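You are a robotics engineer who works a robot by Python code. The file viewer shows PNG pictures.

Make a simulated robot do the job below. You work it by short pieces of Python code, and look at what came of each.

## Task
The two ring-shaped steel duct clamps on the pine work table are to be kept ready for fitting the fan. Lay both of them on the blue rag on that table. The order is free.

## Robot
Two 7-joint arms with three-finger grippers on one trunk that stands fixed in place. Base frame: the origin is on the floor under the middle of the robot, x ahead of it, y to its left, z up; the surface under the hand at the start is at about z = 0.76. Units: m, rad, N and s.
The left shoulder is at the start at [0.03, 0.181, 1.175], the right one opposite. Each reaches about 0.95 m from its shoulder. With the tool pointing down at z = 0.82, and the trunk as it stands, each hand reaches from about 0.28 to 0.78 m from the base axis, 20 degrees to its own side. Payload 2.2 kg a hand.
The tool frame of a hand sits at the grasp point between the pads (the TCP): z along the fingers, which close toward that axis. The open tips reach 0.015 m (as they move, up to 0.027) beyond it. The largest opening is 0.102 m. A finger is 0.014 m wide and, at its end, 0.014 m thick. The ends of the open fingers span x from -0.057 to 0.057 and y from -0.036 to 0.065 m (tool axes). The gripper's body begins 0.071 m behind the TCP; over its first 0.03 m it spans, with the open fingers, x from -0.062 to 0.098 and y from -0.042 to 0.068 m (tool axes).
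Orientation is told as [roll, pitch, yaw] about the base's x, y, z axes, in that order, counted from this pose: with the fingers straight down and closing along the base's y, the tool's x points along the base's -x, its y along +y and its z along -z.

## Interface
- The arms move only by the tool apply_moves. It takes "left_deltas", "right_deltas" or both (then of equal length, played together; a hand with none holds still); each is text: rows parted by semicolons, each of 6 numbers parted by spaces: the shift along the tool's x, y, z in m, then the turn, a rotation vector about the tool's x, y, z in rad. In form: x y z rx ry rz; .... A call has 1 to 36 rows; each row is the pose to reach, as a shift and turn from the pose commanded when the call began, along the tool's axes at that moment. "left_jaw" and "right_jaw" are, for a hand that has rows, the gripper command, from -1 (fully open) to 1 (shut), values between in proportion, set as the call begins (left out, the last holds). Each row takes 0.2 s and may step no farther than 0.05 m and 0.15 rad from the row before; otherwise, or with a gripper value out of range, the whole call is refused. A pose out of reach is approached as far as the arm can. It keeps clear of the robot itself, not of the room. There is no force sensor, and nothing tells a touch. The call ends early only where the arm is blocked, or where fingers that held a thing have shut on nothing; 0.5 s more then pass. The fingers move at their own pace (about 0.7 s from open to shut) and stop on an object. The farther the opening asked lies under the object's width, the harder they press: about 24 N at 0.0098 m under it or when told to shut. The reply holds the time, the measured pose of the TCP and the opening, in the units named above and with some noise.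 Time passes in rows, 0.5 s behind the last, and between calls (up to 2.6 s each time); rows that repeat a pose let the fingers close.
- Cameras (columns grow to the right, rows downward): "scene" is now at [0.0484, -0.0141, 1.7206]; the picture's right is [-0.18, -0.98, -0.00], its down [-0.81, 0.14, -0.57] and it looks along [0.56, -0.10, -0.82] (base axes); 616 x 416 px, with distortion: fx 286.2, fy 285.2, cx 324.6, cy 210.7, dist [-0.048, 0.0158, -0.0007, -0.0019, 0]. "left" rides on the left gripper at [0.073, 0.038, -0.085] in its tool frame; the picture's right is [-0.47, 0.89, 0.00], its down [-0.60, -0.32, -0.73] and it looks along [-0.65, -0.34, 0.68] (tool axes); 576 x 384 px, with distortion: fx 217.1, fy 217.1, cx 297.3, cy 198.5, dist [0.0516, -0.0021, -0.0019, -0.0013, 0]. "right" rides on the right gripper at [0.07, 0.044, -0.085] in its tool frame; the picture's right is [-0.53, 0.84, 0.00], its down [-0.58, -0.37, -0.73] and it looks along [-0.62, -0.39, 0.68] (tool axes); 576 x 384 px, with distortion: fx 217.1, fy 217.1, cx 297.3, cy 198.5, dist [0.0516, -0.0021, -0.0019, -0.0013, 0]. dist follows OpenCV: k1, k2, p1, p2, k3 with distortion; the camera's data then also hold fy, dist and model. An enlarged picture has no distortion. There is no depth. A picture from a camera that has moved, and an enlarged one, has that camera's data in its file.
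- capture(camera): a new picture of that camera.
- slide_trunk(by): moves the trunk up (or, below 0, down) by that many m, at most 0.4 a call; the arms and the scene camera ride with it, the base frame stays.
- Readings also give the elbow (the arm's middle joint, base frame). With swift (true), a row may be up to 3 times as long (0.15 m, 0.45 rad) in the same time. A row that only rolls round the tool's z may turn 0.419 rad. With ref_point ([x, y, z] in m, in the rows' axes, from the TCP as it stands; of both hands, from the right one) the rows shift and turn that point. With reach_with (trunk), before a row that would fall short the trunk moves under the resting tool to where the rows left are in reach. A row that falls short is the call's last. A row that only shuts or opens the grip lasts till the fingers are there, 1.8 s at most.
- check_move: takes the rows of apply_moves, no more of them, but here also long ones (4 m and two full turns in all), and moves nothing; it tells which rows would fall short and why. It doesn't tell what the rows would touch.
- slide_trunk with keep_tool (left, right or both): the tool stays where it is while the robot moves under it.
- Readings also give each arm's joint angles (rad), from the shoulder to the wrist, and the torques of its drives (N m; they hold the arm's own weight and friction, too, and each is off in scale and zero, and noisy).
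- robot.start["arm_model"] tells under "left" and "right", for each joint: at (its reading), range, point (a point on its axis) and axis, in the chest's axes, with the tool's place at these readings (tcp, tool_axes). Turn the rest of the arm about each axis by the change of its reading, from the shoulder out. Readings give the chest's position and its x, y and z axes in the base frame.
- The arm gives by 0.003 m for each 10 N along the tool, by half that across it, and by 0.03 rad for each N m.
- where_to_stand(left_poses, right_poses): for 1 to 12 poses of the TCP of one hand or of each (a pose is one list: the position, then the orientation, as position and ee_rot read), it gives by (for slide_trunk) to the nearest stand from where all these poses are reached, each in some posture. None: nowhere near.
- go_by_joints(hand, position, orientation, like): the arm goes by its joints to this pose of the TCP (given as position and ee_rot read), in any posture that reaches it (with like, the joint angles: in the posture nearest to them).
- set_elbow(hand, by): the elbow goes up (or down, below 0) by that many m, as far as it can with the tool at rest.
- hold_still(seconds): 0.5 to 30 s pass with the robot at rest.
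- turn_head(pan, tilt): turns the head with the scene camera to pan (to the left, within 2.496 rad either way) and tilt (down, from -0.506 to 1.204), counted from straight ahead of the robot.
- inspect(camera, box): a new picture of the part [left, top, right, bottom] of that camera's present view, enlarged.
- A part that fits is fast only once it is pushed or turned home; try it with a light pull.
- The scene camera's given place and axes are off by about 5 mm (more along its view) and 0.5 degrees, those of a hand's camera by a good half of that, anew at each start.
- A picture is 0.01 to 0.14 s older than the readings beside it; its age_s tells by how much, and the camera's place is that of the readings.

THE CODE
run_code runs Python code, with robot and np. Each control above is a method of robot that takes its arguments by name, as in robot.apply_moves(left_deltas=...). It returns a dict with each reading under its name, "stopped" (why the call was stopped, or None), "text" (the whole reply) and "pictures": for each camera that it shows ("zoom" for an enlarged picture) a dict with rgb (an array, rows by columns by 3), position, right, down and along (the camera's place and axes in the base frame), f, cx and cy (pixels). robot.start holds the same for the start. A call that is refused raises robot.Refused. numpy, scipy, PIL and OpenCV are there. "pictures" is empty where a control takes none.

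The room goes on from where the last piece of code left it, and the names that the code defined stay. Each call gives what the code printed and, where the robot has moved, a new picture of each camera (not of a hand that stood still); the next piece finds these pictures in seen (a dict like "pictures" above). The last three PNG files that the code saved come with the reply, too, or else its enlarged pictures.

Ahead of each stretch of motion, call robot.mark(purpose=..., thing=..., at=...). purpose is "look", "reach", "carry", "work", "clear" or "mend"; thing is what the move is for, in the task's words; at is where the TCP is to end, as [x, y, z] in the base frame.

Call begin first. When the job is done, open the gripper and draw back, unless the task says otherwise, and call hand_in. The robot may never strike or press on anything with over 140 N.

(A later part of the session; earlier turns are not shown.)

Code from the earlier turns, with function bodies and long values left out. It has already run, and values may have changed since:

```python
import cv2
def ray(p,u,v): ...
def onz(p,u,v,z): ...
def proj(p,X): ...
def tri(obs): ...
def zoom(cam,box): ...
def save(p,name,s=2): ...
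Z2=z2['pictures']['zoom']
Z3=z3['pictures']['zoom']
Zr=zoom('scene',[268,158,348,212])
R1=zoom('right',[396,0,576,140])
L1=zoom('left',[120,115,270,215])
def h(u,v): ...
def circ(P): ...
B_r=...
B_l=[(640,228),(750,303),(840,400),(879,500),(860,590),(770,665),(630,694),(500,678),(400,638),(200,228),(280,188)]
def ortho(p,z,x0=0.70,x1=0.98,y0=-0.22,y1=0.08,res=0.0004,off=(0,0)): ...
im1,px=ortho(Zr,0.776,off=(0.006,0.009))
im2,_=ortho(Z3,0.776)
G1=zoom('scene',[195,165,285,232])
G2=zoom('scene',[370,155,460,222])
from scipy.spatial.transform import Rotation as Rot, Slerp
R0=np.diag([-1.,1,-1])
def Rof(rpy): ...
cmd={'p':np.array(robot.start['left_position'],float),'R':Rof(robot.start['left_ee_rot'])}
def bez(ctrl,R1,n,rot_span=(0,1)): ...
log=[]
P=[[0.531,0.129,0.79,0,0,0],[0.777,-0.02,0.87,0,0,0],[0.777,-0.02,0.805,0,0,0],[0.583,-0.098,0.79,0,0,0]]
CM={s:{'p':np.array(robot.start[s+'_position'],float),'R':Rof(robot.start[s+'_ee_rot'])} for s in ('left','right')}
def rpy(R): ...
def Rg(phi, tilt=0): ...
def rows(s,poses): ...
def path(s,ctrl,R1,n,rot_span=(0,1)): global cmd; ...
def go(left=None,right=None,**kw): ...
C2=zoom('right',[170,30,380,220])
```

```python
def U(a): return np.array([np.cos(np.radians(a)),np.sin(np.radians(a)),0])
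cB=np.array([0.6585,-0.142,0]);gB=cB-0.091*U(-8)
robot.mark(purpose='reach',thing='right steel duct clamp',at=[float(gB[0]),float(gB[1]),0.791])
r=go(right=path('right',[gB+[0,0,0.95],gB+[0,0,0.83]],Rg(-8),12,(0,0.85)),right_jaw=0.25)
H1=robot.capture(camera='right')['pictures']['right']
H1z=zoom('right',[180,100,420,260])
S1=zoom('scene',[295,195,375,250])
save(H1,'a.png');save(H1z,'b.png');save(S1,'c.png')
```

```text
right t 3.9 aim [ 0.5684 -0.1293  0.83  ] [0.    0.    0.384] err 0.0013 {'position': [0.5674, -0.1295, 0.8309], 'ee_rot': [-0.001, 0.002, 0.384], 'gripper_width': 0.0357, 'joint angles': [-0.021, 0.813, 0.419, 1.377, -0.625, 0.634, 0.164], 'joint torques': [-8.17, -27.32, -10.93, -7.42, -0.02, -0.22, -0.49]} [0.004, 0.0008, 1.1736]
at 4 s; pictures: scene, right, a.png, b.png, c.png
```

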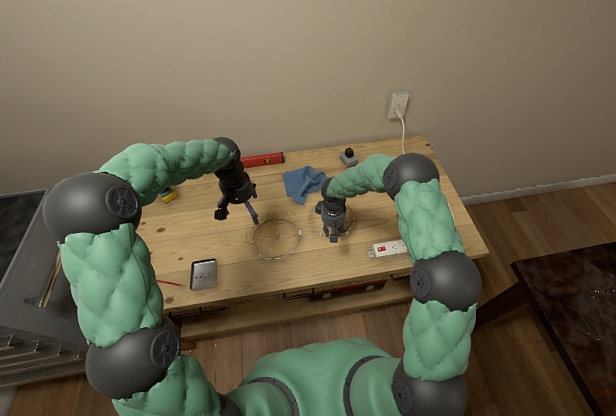

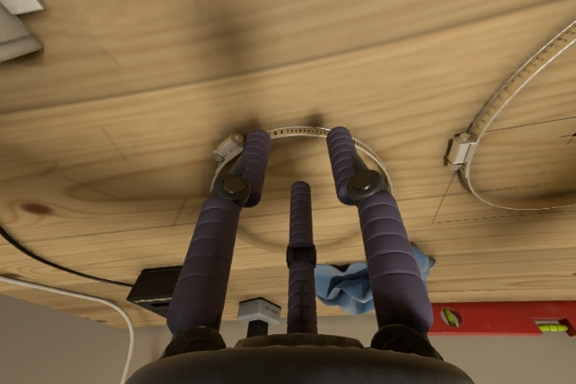

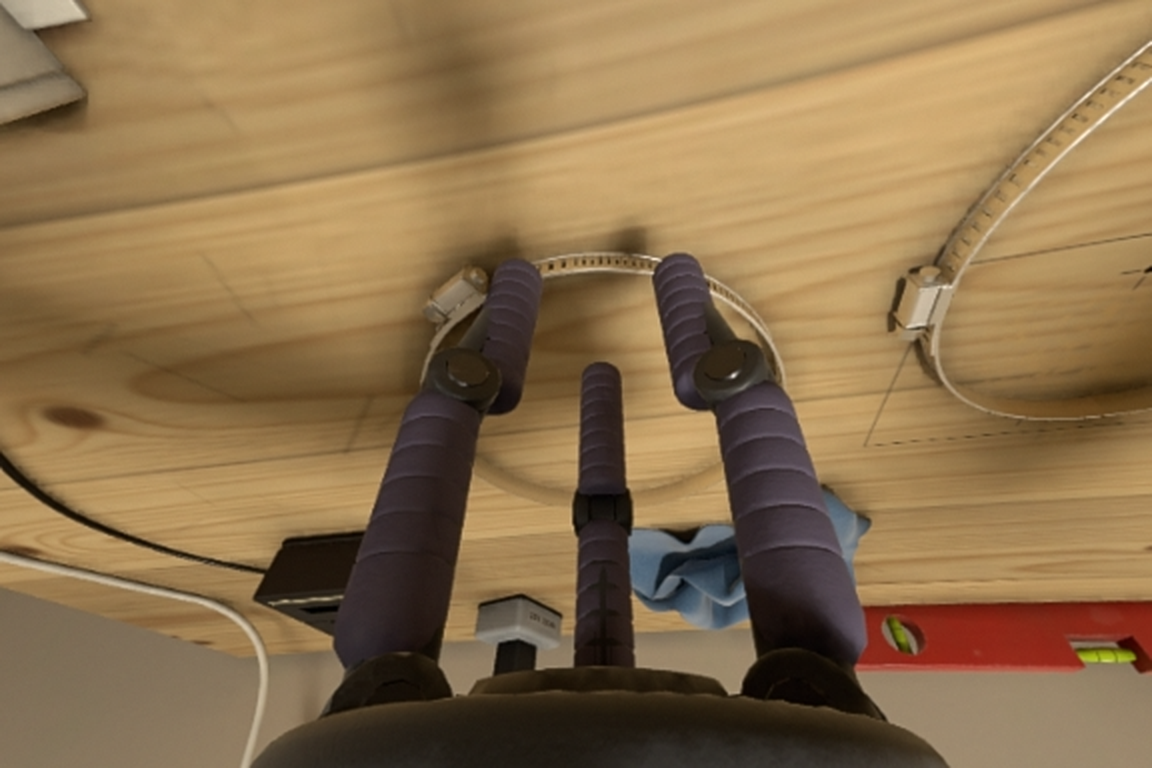

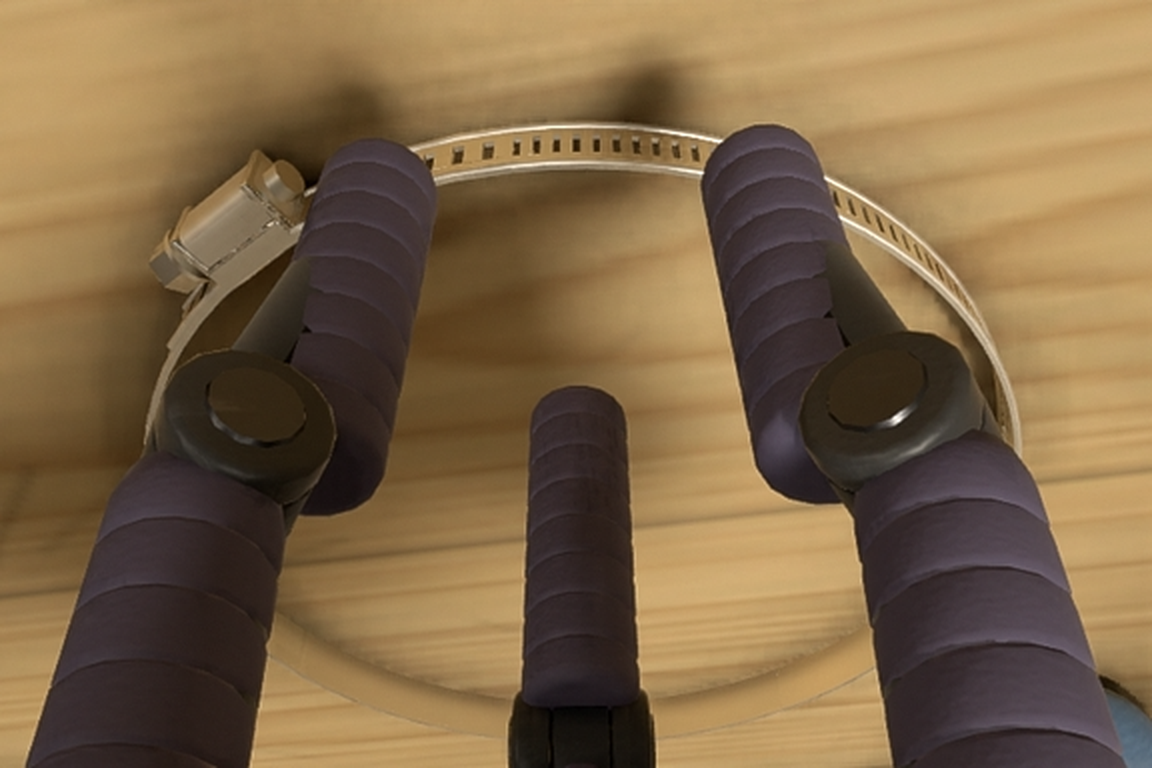

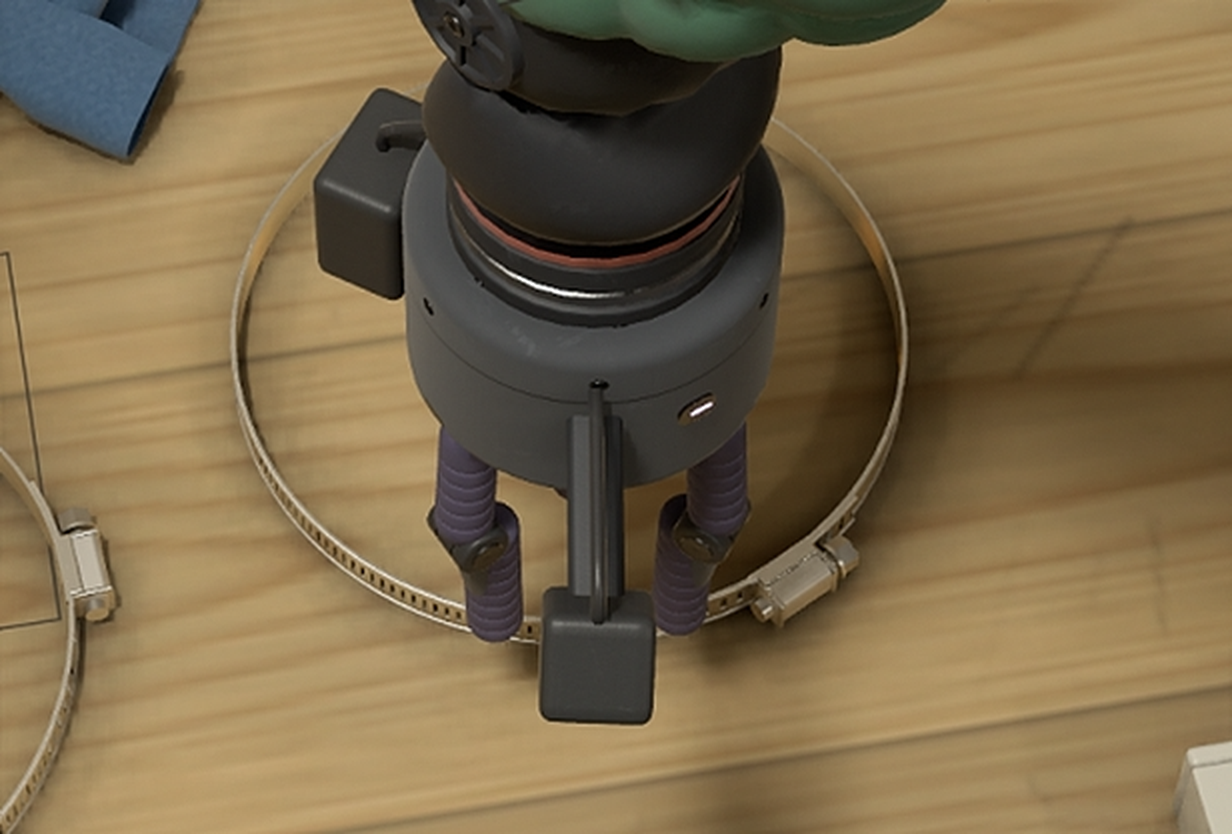

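```python
print('corner',tri([(H1,*h(865,445)),(L1,*h(1121,397))]))
print('knot',tri([(H1,*h(75,418)),(C2,330,207)]))
print('scratch',tri([(H1,*h(346,451)),(R1,*h(66,466))]))
print('screw tip',tri([(H1z,*h(290,178)),(L1,*h(148,245))]))
top=[(440,181),(510,169),(580,166),(650,168),(700,174),(850,224),(920,280),(975,355),(1008,430),(150,425),(170,372)]
bot=[(420,145),(500,128),(580,123),(660,126),(715,137),(835,179),(920,240),(975,310)]
for z in (0.770,0.773,0.776,0.779):
    print(z,circ([onz(H1z,*h(*p),z) for p in top+[(480,735),(700,735),(300,672),(850,675)]]),circ([onz(R1,*h(*p),z) for p in B_r]),circ([onz(L1,*h(*p),z) for p in B_l]),onz(H1z,*h(580,166),z).round(4))
for z in (0.758,0.761,0.764,0.767): print(z,onz(H1z,*h(580,123),z).round(4))
# finger tips in the tool frame
rr=log[-1];p0=np.array(rr['right_position']);Rr=Rof(rr['right_ee_rot'])
im=cv2.resize(H1z['rgb'],None,fx=2,fy=2,interpolation=cv2.INTER_CUBIC)
for a in (90,210,330):
    for zt,col in ((0.027,(255,0,0)),(0.022,(0,255,0))):
        c=0.0255*U(a)+[0,0,zt]
        uv=proj(H1z,[p0+Rr@(c+0.007*U(b)) for b in range(0,360,15)])*2+.5
        cv2.polylines(im,[uv.round().astype(np.int32)],True,col,1)
save(im,'a.png',1)
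LL=zoom('left',[100,90,220,170]);save(LL,'b.png')
```

```text
corner (array([0.71699523, 0.00178344, 0.76396367]), [0.0018, 0.0018])
knot (array([ 0.61997819, -0.41538872,  0.76106968]), [0.0005, 0.0005])
scratch (array([ 0.62123239, -0.25814003,  0.79437815]), [0.0077, 0.0077])
screw tip (array([ 0.57077393, -0.17525761,  0.76597509]), [0.0017, 0.0017])
0.77 (array([ 0.6629, -0.1429]), np.float64(0.0912), np.float64(0.0026)) (array([ 0.6623, -0.1389]), np.float64(0.0906), np.float64(0.0008)) (array([ 0.6631, -0.1475]), np.float64(0.0895), np.float64(0.0013)) [ 0.5728 -0.1271  0.77  ]
0.773 (array([ 0.6593, -0.1423]), np.float64(0.0893), np.float64(0.0025)) (array([ 0.6604, -0.1404]), np.float64(0.0898), np.float64(0.0007)) (array([ 0.6616, -0.1446]), np.float64(0.0887), np.float64(0.0013)) [ 0.5711 -0.1269  0.773 ]
0.776 (array([ 0.6557, -0.1417]), np.float64(0.0875), np.float64(0.0025)) (array([ 0.6585, -0.1418]), np.float64(0.089), np.float64(0.0007)) (array([ 0.6602, -0.1417]), np.float64(0.0879), np.float64(0.0013)) [ 0.5693 -0.1266  0.776 ]
0.779 (array([ 0.6521, -0.1411]), np.float64(0.0856), np.float64(0.0024)) (array([ 0.6566, -0.1432]), np.float64(0.0882), np.float64(0.0007)) (array([ 0.6588, -0.1388]), np.float64(0.0871), np.float64(0.0013)) [ 0.5675 -0.1263  0.779 ]
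0.758 [ 0.5721 -0.1269  0.758 ]
0.761 [ 0.5705 -0.1267  0.761 ]
0.764 [ 0.5689 -0.1264  0.764 ]
0.767 [ 0.5673 -0.1262  0.767 ]
at 4 s; pictures: a.png, b.png
```

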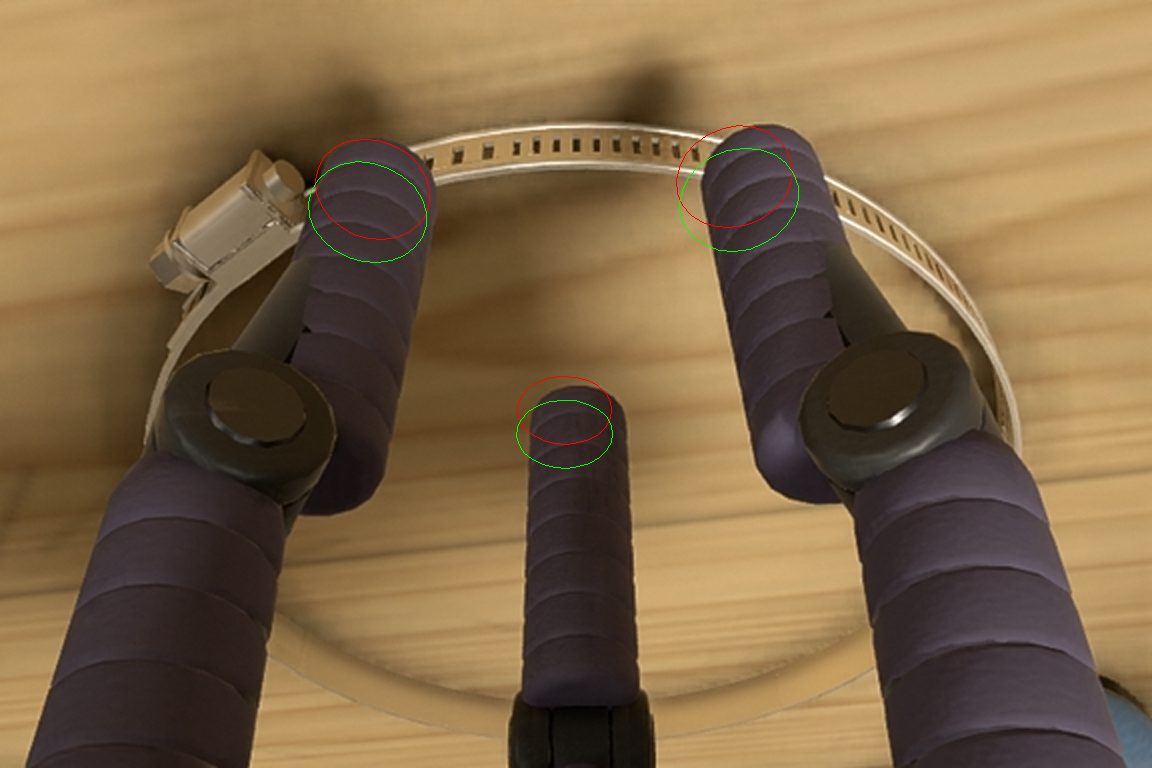

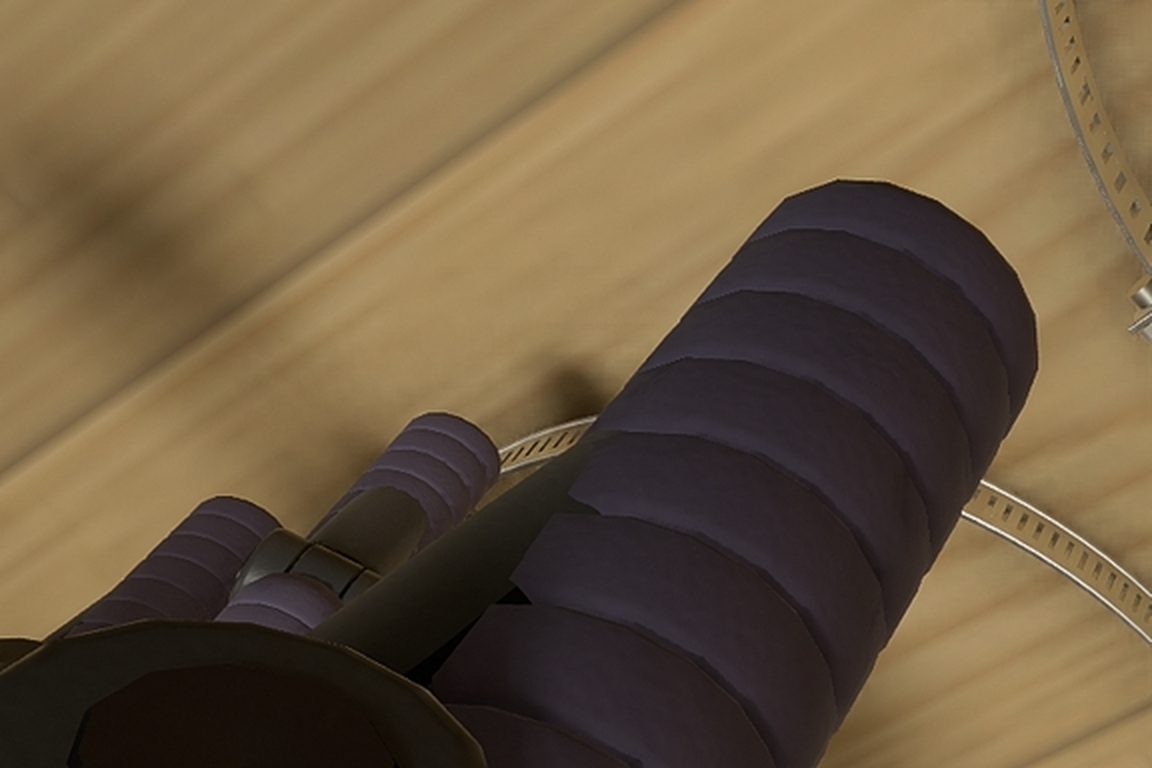

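```python
r=go(right=path('right',[gB+[0,0,0.789]],Rg(-8),4))
r=go(right=[(CM['right']['p'],CM['right']['R'])],right_jaw=1)
H2z=zoom('right',[180,100,420,260]);save(H2z,'a.png')
```

```text
right t 5.0 aim [ 0.5684 -0.1293  0.789 ] [0.    0.    0.384] err 0.0027 {'position': [0.5679, -0.1274, 0.7908], 'ee_rot': [0.0, 0.002, 0.384], 'gripper_width': 0.0357, 'joint angles': [0.005, 0.895, 0.435, 1.316, -0.663, 0.595, 0.185], 'joint torques': [-7.64, -28.81, -10.3, -6.81, -0.2, -0.38, -0.42]} [0.0042, 0.0009, 1.1735]
right t 6.0 aim [ 0.5684 -0.1293  0.789 ] [0.    0.    0.384] err 0.0010 {'position': [0.5687, -0.1289, 0.7899], 'ee_rot': [-0.001, 0.002, 0.384], 'gripper_width': 0.0034, 'joint angles': [0.005, 0.897, 0.435, 1.314, -0.663, 0.595, 0.185], 'joint torques': [-7.75, -29.1, -10.28, -6.75, -0.13, -0.36, -0.45]} [0.0041, 0.0009, 1.1735]
at 6 s; pictures: scene, right, a.png
```

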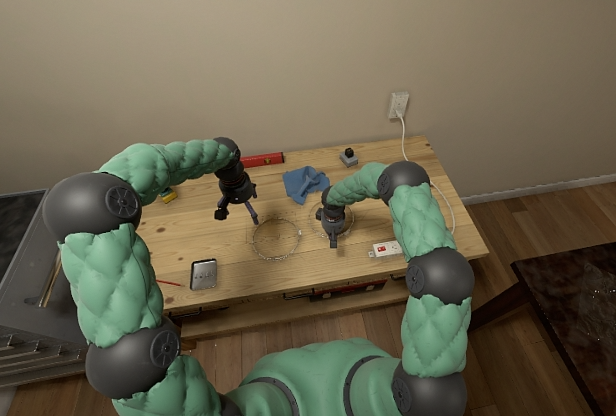

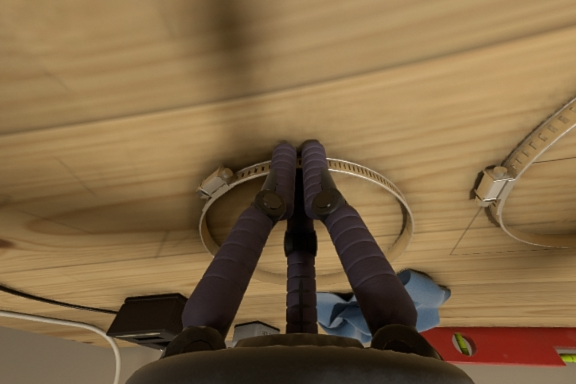

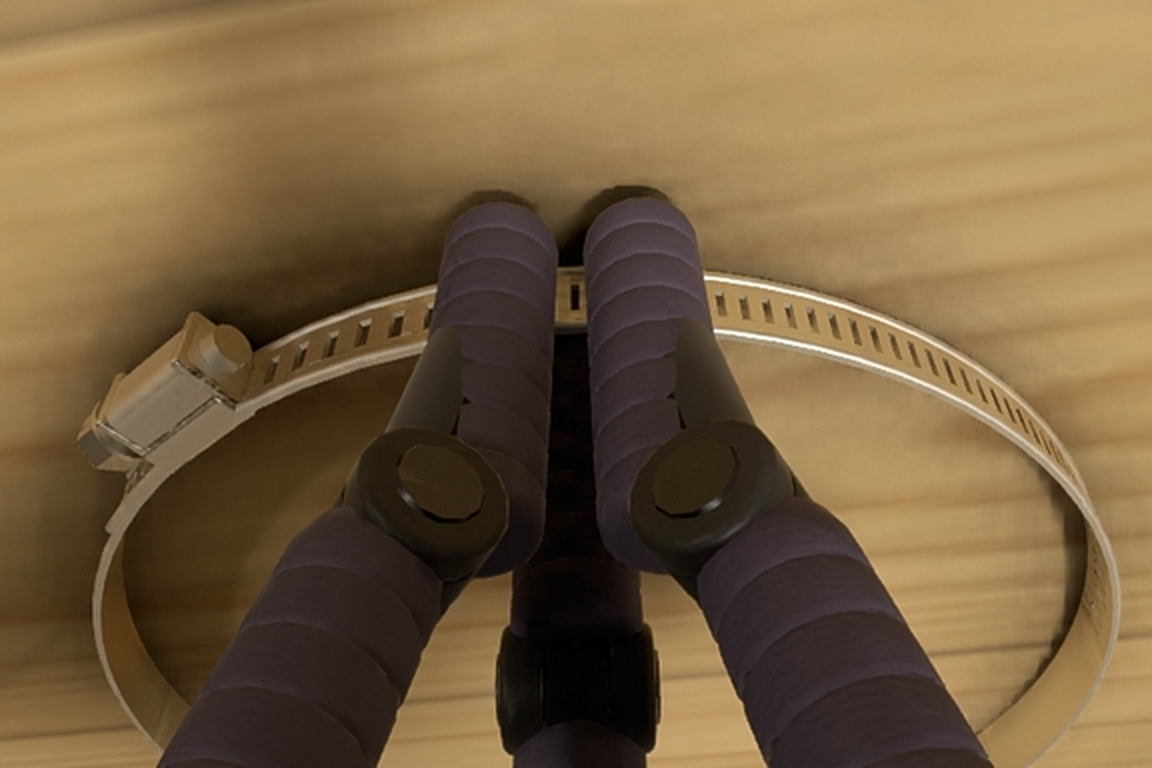

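```python
robot.mark(purpose='carry',thing='right steel duct clamp',at=[0.76,-0.075,0.812])
r=go(right=path('right',[gB+[0,0,0.865],[0.62,-0.115,0.87]],Rg(-2,4),7,(0.25,1)))
H3z=zoom('right',[160,110,440,297]);save(H3z,'a.png')
H3=robot.capture(camera='right')['pictures']['right']
L3=robot.capture(camera='left')['pictures']['left'];save(L3,'b.png')
H3r=zoom('right',[270,200,430,307]);save(H3r,'c.png')
```

```text
right t 7.9 aim [ 0.62  -0.115  0.87 ] [-0.035 -0.06   0.49 ] err 0.0031 {'position': [0.618, -0.1129, 0.871], 'ee_rot': [-0.038, -0.056, 0.488], 'gripper_width': 0.0, 'joint angles': [-0.07, 0.843, 0.353, 1.286, -0.583, 0.696, 0.03], 'joint torques': [-8.44, -29.87, -11.15, -7.96, -0.2, -0.51, -0.43]} [0.0042, 0.001, 1.1735]
at 8 s; pictures: scene, right, a.png, b.png, c.png
```

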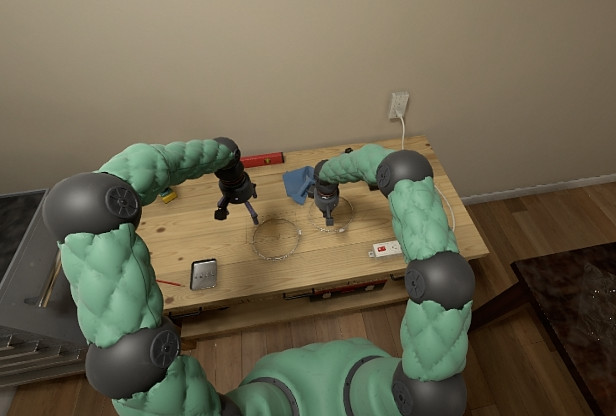

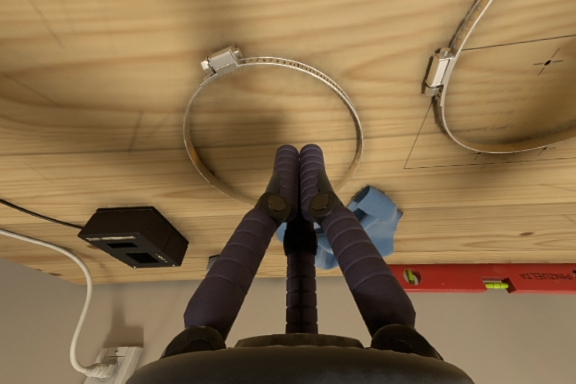

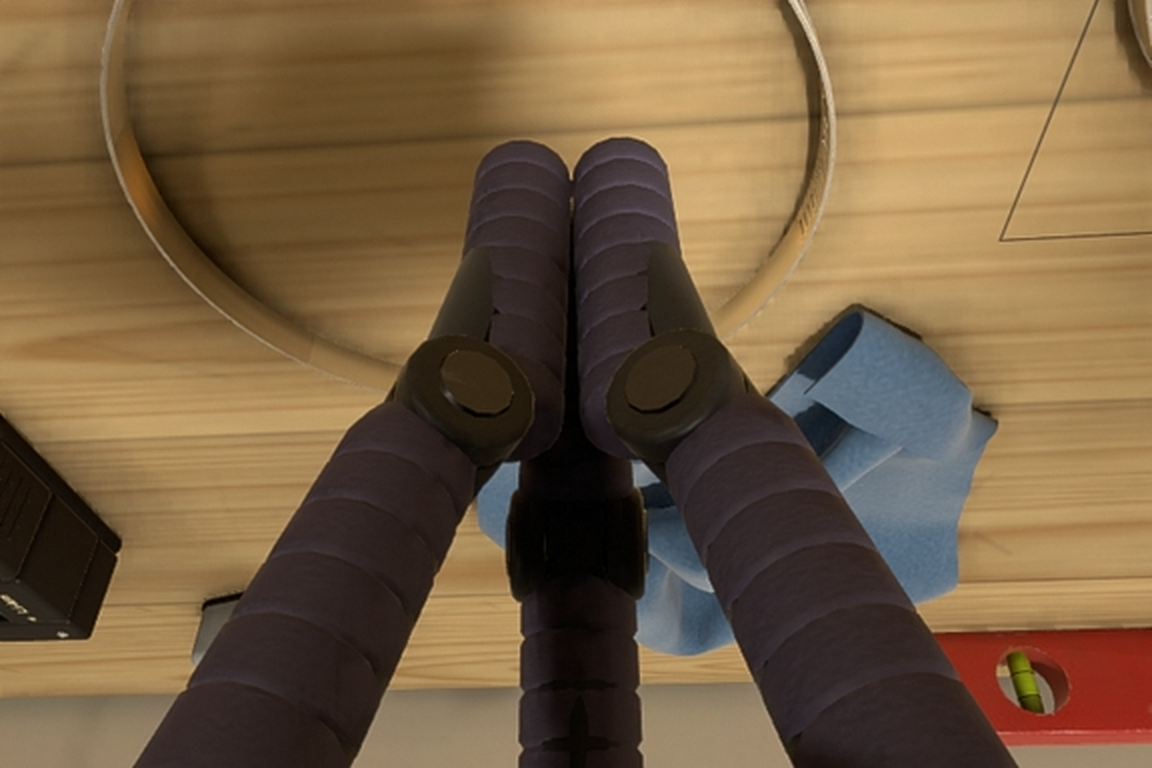

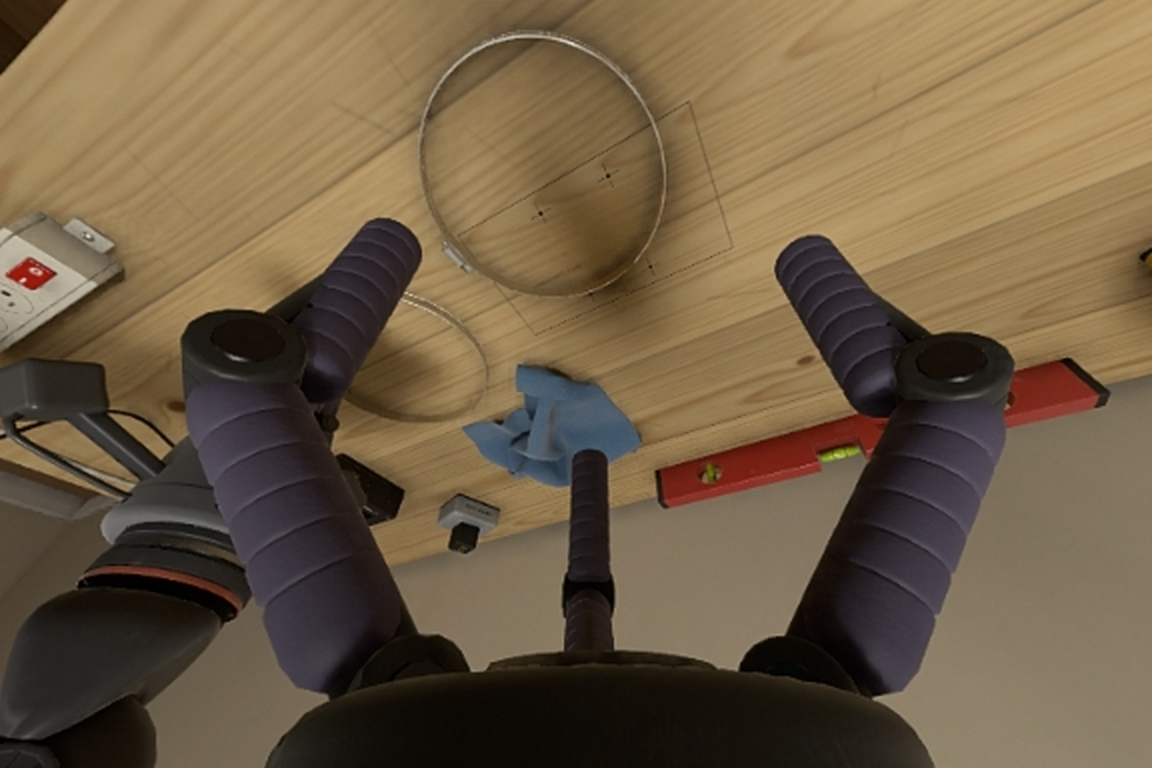

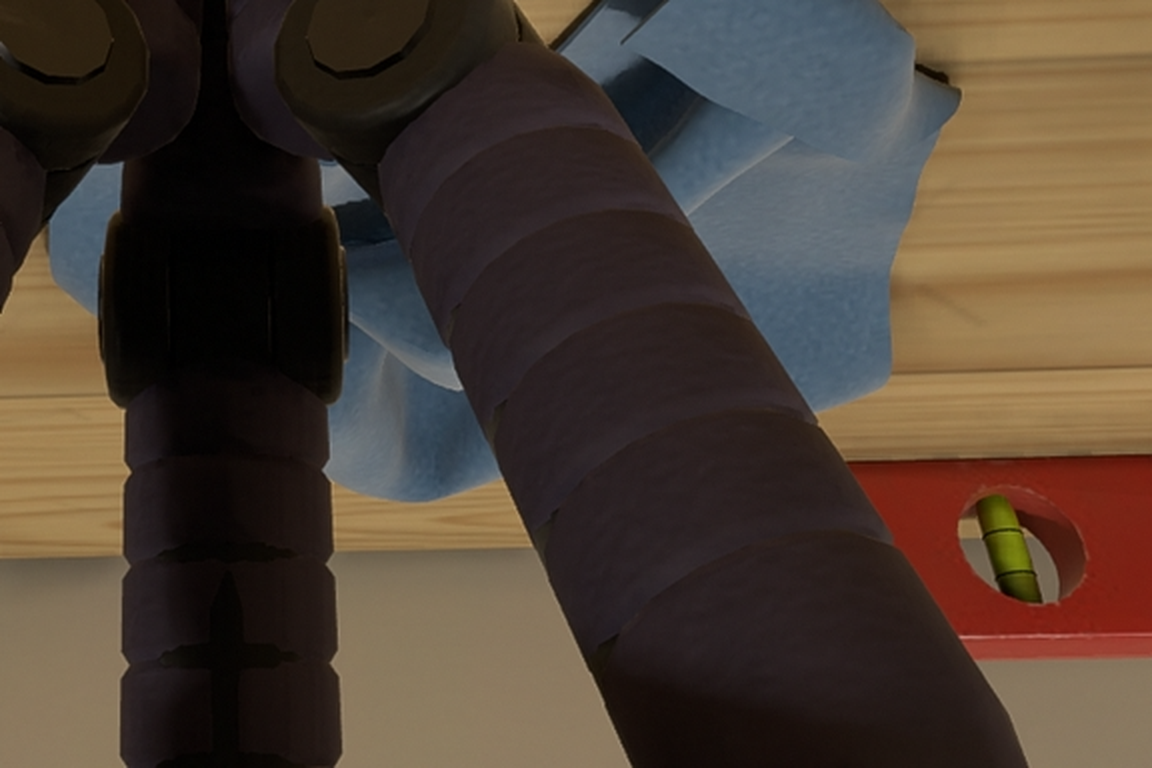

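```python
print(log[-1]['text'])
rr=log[-2];p0=np.array(rr['right_position']);Rr=Rof(rr['right_ee_rot'])
im=cv2.resize(H2z['rgb'],None,fx=4,fy=4,interpolation=cv2.INTER_CUBIC)
for a in (90,330):
    for zt,col in ((0.027,(255,0,0)),(0.022,(0,255,0))):
        c=0.0095*U(a)+[0,0,zt]
        uv=proj(H2z,[p0+Rr@(c+0.007*U(b)) for b in range(0,360,15)])*4+1.5
        cv2.polylines(im,[uv.round().astype(np.int32)],True,col,1)
save(im[250:950,650:1650],'a.png',1)
H4=zoom('right',[160,30,400,215])
im=cv2.resize(H4['rgb'],None,fx=2,fy=2,interpolation=cv2.INTER_CUBIC)
uv=proj(H4,[np.array([0.659,-0.142,0.774])+0.0887*U(b) for b in range(0,360,5)])*2+.5
for q in uv: cv2.circle(im,tuple(int(v) for v in q.round()),1,(255,0,0),-1)
save(im,'b.png',1)
S2=zoom('scene',[292,191,372,247]);save(S2,'c.png')
```

```text
t: 7.9
left_position: [0.5759, 0.1428, 1.02]
left_ee_rot: [0.001, 0.003, -0.004]
left_gripper_width: 0.0999
left_joint angles: [-0.115, 0.606, 0.15, 1.552, -0.443, 0.923, 0.4]
left_joint torques: [-10.47, -18.16, -11.63, -7.05, -0.07, 0.11, 0.01]
left_elbow: [0.2905, 0.2412, 1.4335]
right_position: [0.618, -0.1129, 0.871]
right_ee_rot: [-0.038, -0.056, 0.488]
right_gripper_width: 0.0
right_joint angles: [-0.07, 0.843, 0.353, 1.286, -0.583, 0.696, 0.03]
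right_joint torques: [-8.44, -29.87, -11.15, -7.96, -0.2, -0.51, -0.43]
right_elbow: [0.3578, -0.2157, 1.3326]
right joints allow a turn about the tool's z of: [2.967, -2.967]
trunk travel left (down, up): [-0.259, 0.281]
chest position: [0.0042, 0.001, 1.1735]
chest axes: [[1.0, 0.0, -0.0039], [0.0, 1.0, -0.0002], [0.0039, 0.0002, 1.0]]
head pan, tilt: [-0.176, 0.965]
at 8 s; pictures: a.png, b.png, c.png
```

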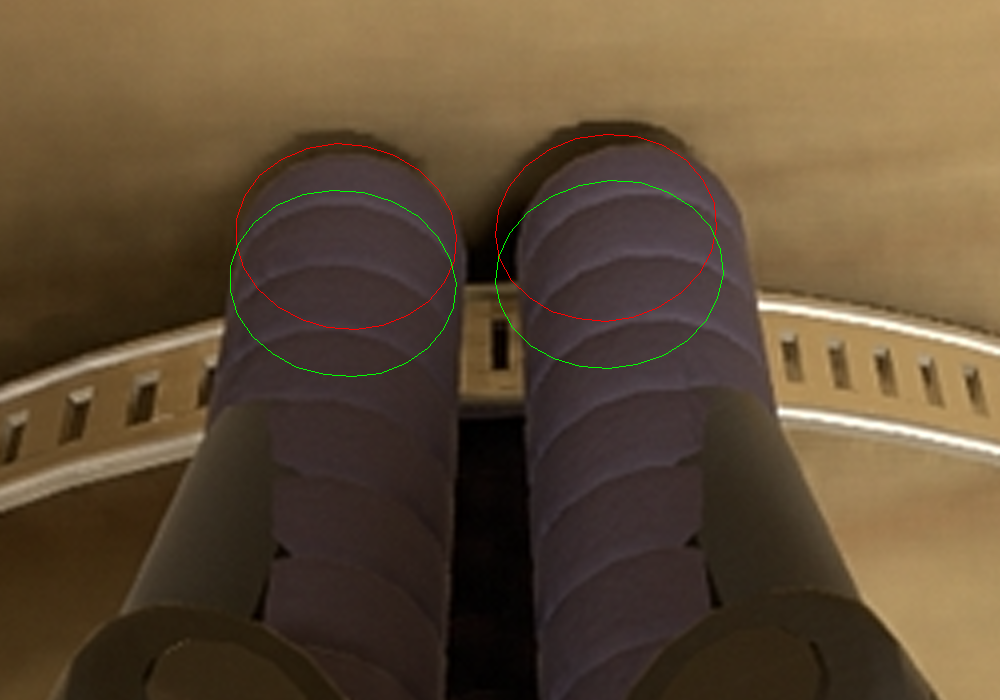

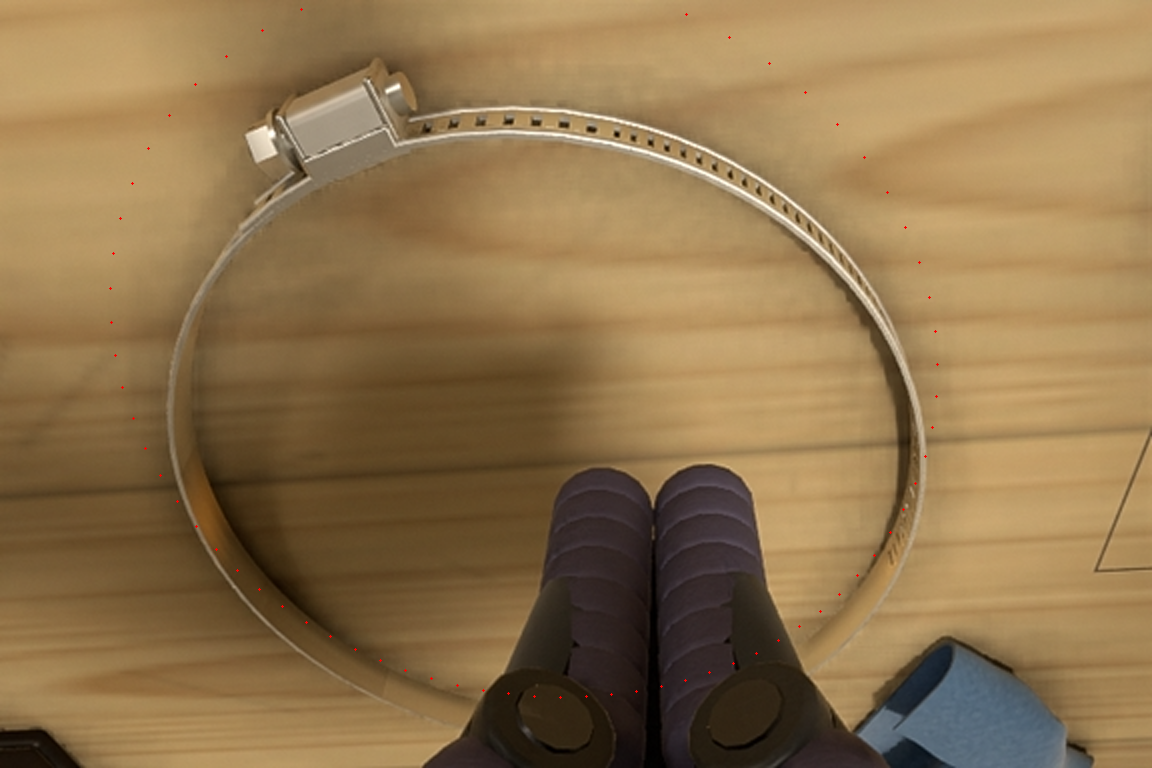

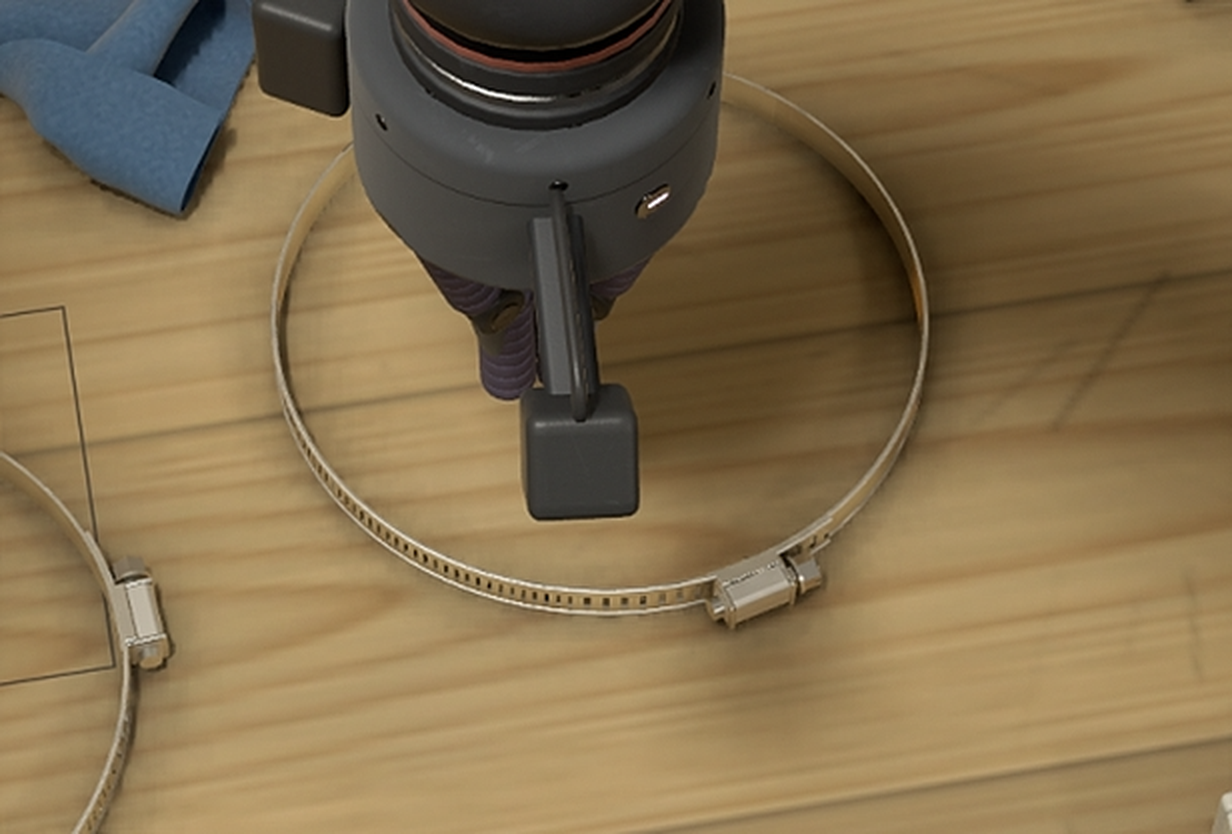

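```python
top=[(430,140),(520,134),(620,146),(720,181),(820,260),(885,345),(920,430),(915,535),(880,603),(825,660),(440,722),(340,675),(250,605),(190,510),(169,420),(183,330),(225,255)]
for z in (0.772,0.774,0.776): print(z,circ([onz(H4,*h(*p),z) for p in top]))
H5=zoom('right',[180,35,276,99]);save(H5,'a.png')
H6=zoom('right',[385,38,481,102]);save(H6,'b.png')
cB=np.r_[circ([onz(H4,*h(*p),0.774) for p in top])[0],0]
for n,p,z in (('band end1',(398,146),0.775),('band end2',(311,178),0.775),('top1',(386,126),0.775),('top2',(305,158),0.775),('out1',(365,80),0.773),('out2',(285,113),0.773),('cap',(378,60),0.765),('cap2',(287,100),0.765),('tip',(412,95),0.768),('head',(250,150),0.768)):
    X=onz(H4,*h(*p),z);d=X-cB;print(n,X.round(4),'r %.4f ang %.1f'%(np.hypot(*d[:2]),np.degrees(np.arctan2(d[1],d[0]))%360))
```

```text
0.772 (array([ 0.6838, -0.1416]), np.float64(0.0894), np.float64(0.0015))
0.774 (array([ 0.6821, -0.1413]), np.float64(0.0884), np.float64(0.0014))
0.776 (array([ 0.6804, -0.1409]), np.float64(0.0874), np.float64(0.0014))
band end1 [ 0.5936 -0.1551  0.775 ] r 0.0895 ang 188.8
band end2 [ 0.5976 -0.172   0.775 ] r 0.0899 ang 199.9
top1 [ 0.5904 -0.1562  0.775 ] r 0.0929 ang 189.2
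top2 [ 0.5943 -0.1719  0.775 ] r 0.0930 ang 199.2
out1 [ 0.584  -0.1582  0.773 ] r 0.0996 ang 189.8
out2 [ 0.5878 -0.1734  0.773 ] r 0.0996 ang 198.8
cap [ 0.5836 -0.1574  0.765 ] r 0.0998 ang 189.3
cap2 [ 0.5883 -0.1753  0.765 ] r 0.0997 ang 199.9
tip [ 0.5883 -0.1523  0.768 ] r 0.0944 ang 186.7
head [ 0.5947 -0.1839  0.768 ] r 0.0972 ang 206.0
at 8 s; pictures: a.png, b.png
```

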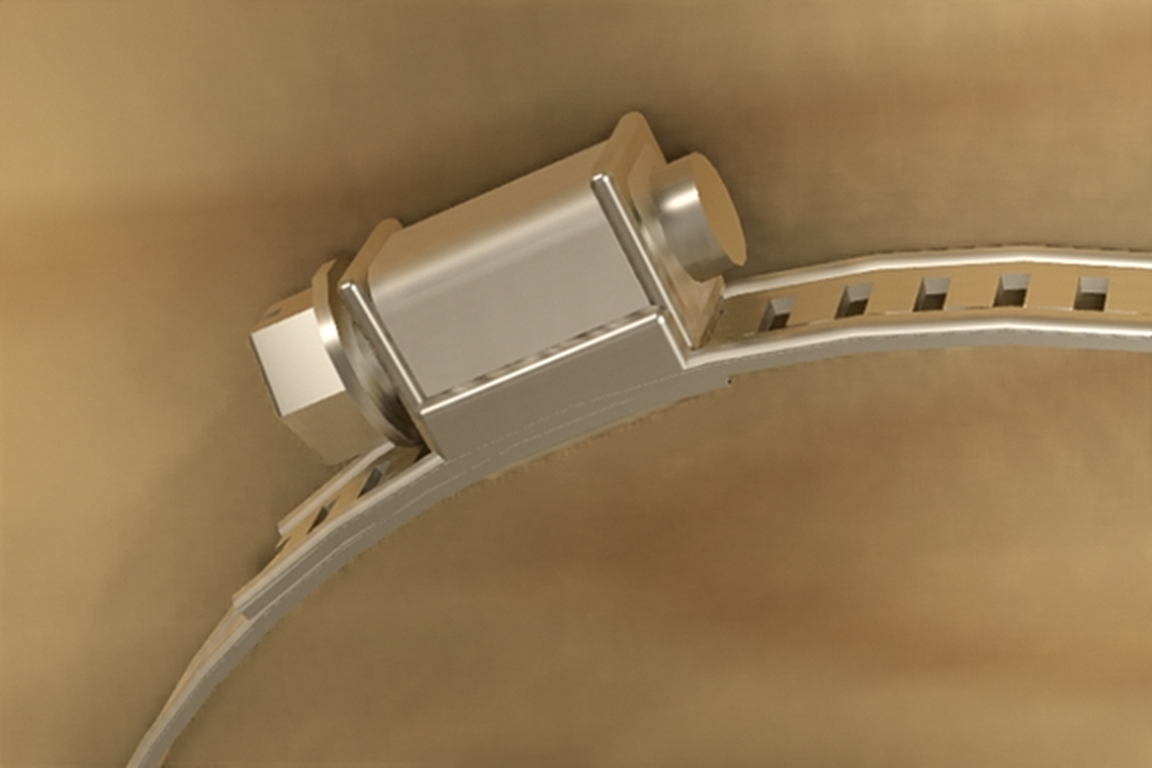

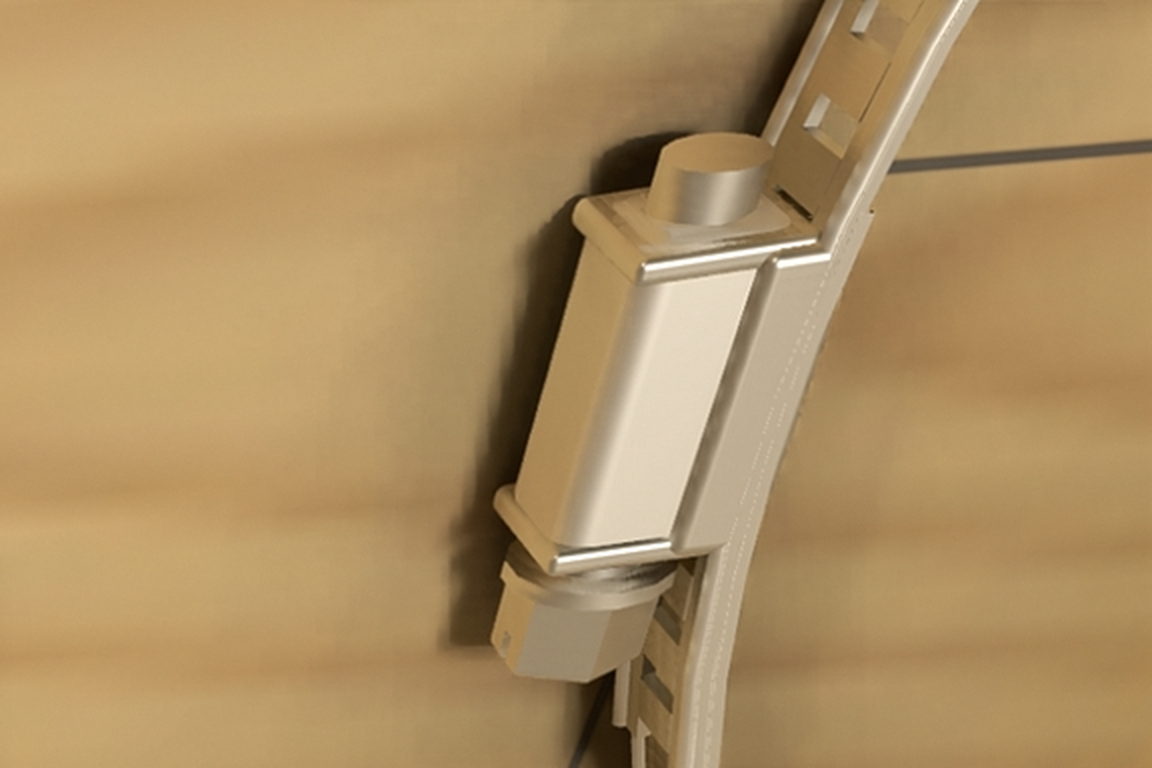

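```python
def Rh(phi,tilt=0,k=0):
    # single finger outside (on the housing), two inside; ring lies toward phi
    return (Rot.from_euler('z',phi,degrees=True)*Rot.from_euler('y',-tilt,degrees=True)*Rot.from_euler('z',-30+120*k,degrees=True)).as_matrix()@R0
def steps(s,P):
    Q=[(CM[s]['p'],CM[s]['R'])]+P
    return max(np.linalg.norm(a[0]-b[0]) for a,b in zip(Q,Q[1:])).round(3),round(max(Rot.from_matrix(a[1].T@b[1]).magnitude() for a,b in zip(Q,Q[1:])),3)
gB=cB+[0,-0.0015,0]-0.0855*U(14.5)
P=path('right',[gB+[0,0,0.865],gB+[0,0,0.85],gB+[0,0,0.7875]],Rh(14.5),11,(0,0.8))
print(steps('right',P),[p[0].round(3).tolist() for p in P])
robot.mark(purpose='mend',thing='right steel duct clamp',at=[float(gB[0]),float(gB[1]),0.7875])
r=go(right=P,right_jaw=0.0)
H7=zoom('right',[180,80,450,260]);save(H7,'a.png')
```

```text
(np.float64(0.016), 0.13) [[0.619, -0.117, 0.87], [0.616, -0.124, 0.869], [0.612, -0.134, 0.867], [0.607, -0.146, 0.862], [0.602, -0.157, 0.852], [0.6, -0.162, 0.838], [0.6, -0.164, 0.823], [0.599, -0.164, 0.809], [0.599, -0.164, 0.798], [0.599, -0.164, 0.79], [0.599, -0.164, 0.788]]
right t 10.4 aim [ 0.5993 -0.1642  0.7875] [ 0.     0.    -0.271] err 0.0021 {'position': [0.5985, -0.165, 0.7893], 'ee_rot': [0.002, 0.002, -0.27], 'gripper_width': 0.0487, 'joint angles': [0.066, 0.927, 0.433, 1.185, -0.588, 0.656, 0.686], 'joint torques': [-7.84, -29.36, -10.6, -7.58, -0.18, -0.41, -0.43]} [0.0042, 0.0007, 1.1735]
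at 10 s; pictures: scene, right, a.png
```

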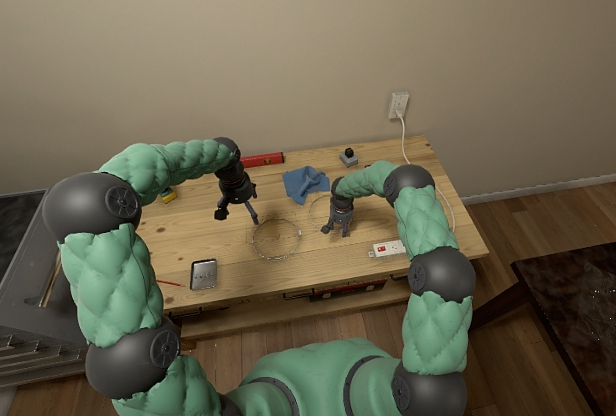

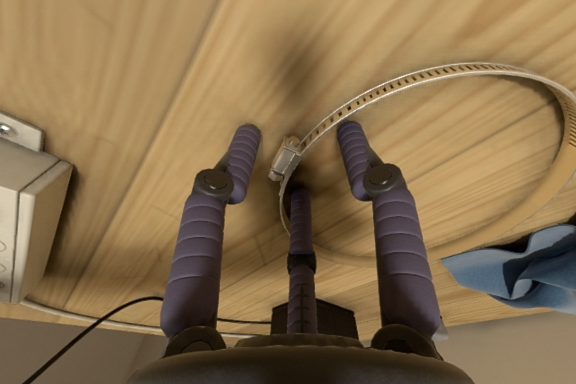

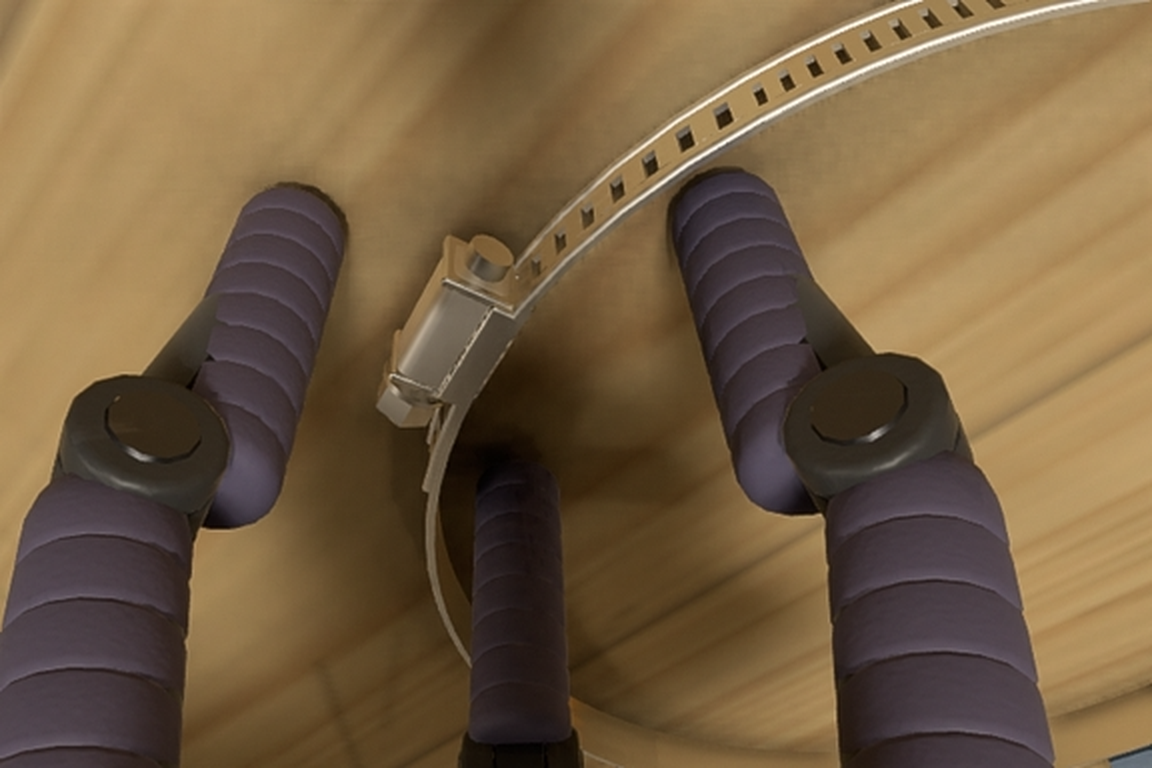

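```python
r=go(right=[(CM['right']['p'],CM['right']['R'])],right_jaw=1)
H8=zoom('right',[180,80,450,260]);save(H8,'a.png')
H8f=robot.capture(camera='right')['pictures']['right'];save(H8f,'b.png')
H8r=zoom('right',[426,215,576,315]);save(H8r,'c.png')
rB=r
```

```text
right t 11.5 aim [ 0.5993 -0.1642  0.7875] [ 0.     0.    -0.271] err 0.0021 {'position': [0.5985, -0.1648, 0.7893], 'ee_rot': [0.002, 0.002, -0.27], 'gripper_width': 0.0193, 'joint angles': [0.065, 0.927, 0.433, 1.185, -0.586, 0.658, 0.684], 'joint torques': [-7.91, -28.7, -10.88, -7.68, -0.06, -0.36, -0.51]} [0.0041, 0.0007, 1.1736]
at 12 s; pictures: scene, right, a.png, b.png, c.png
```

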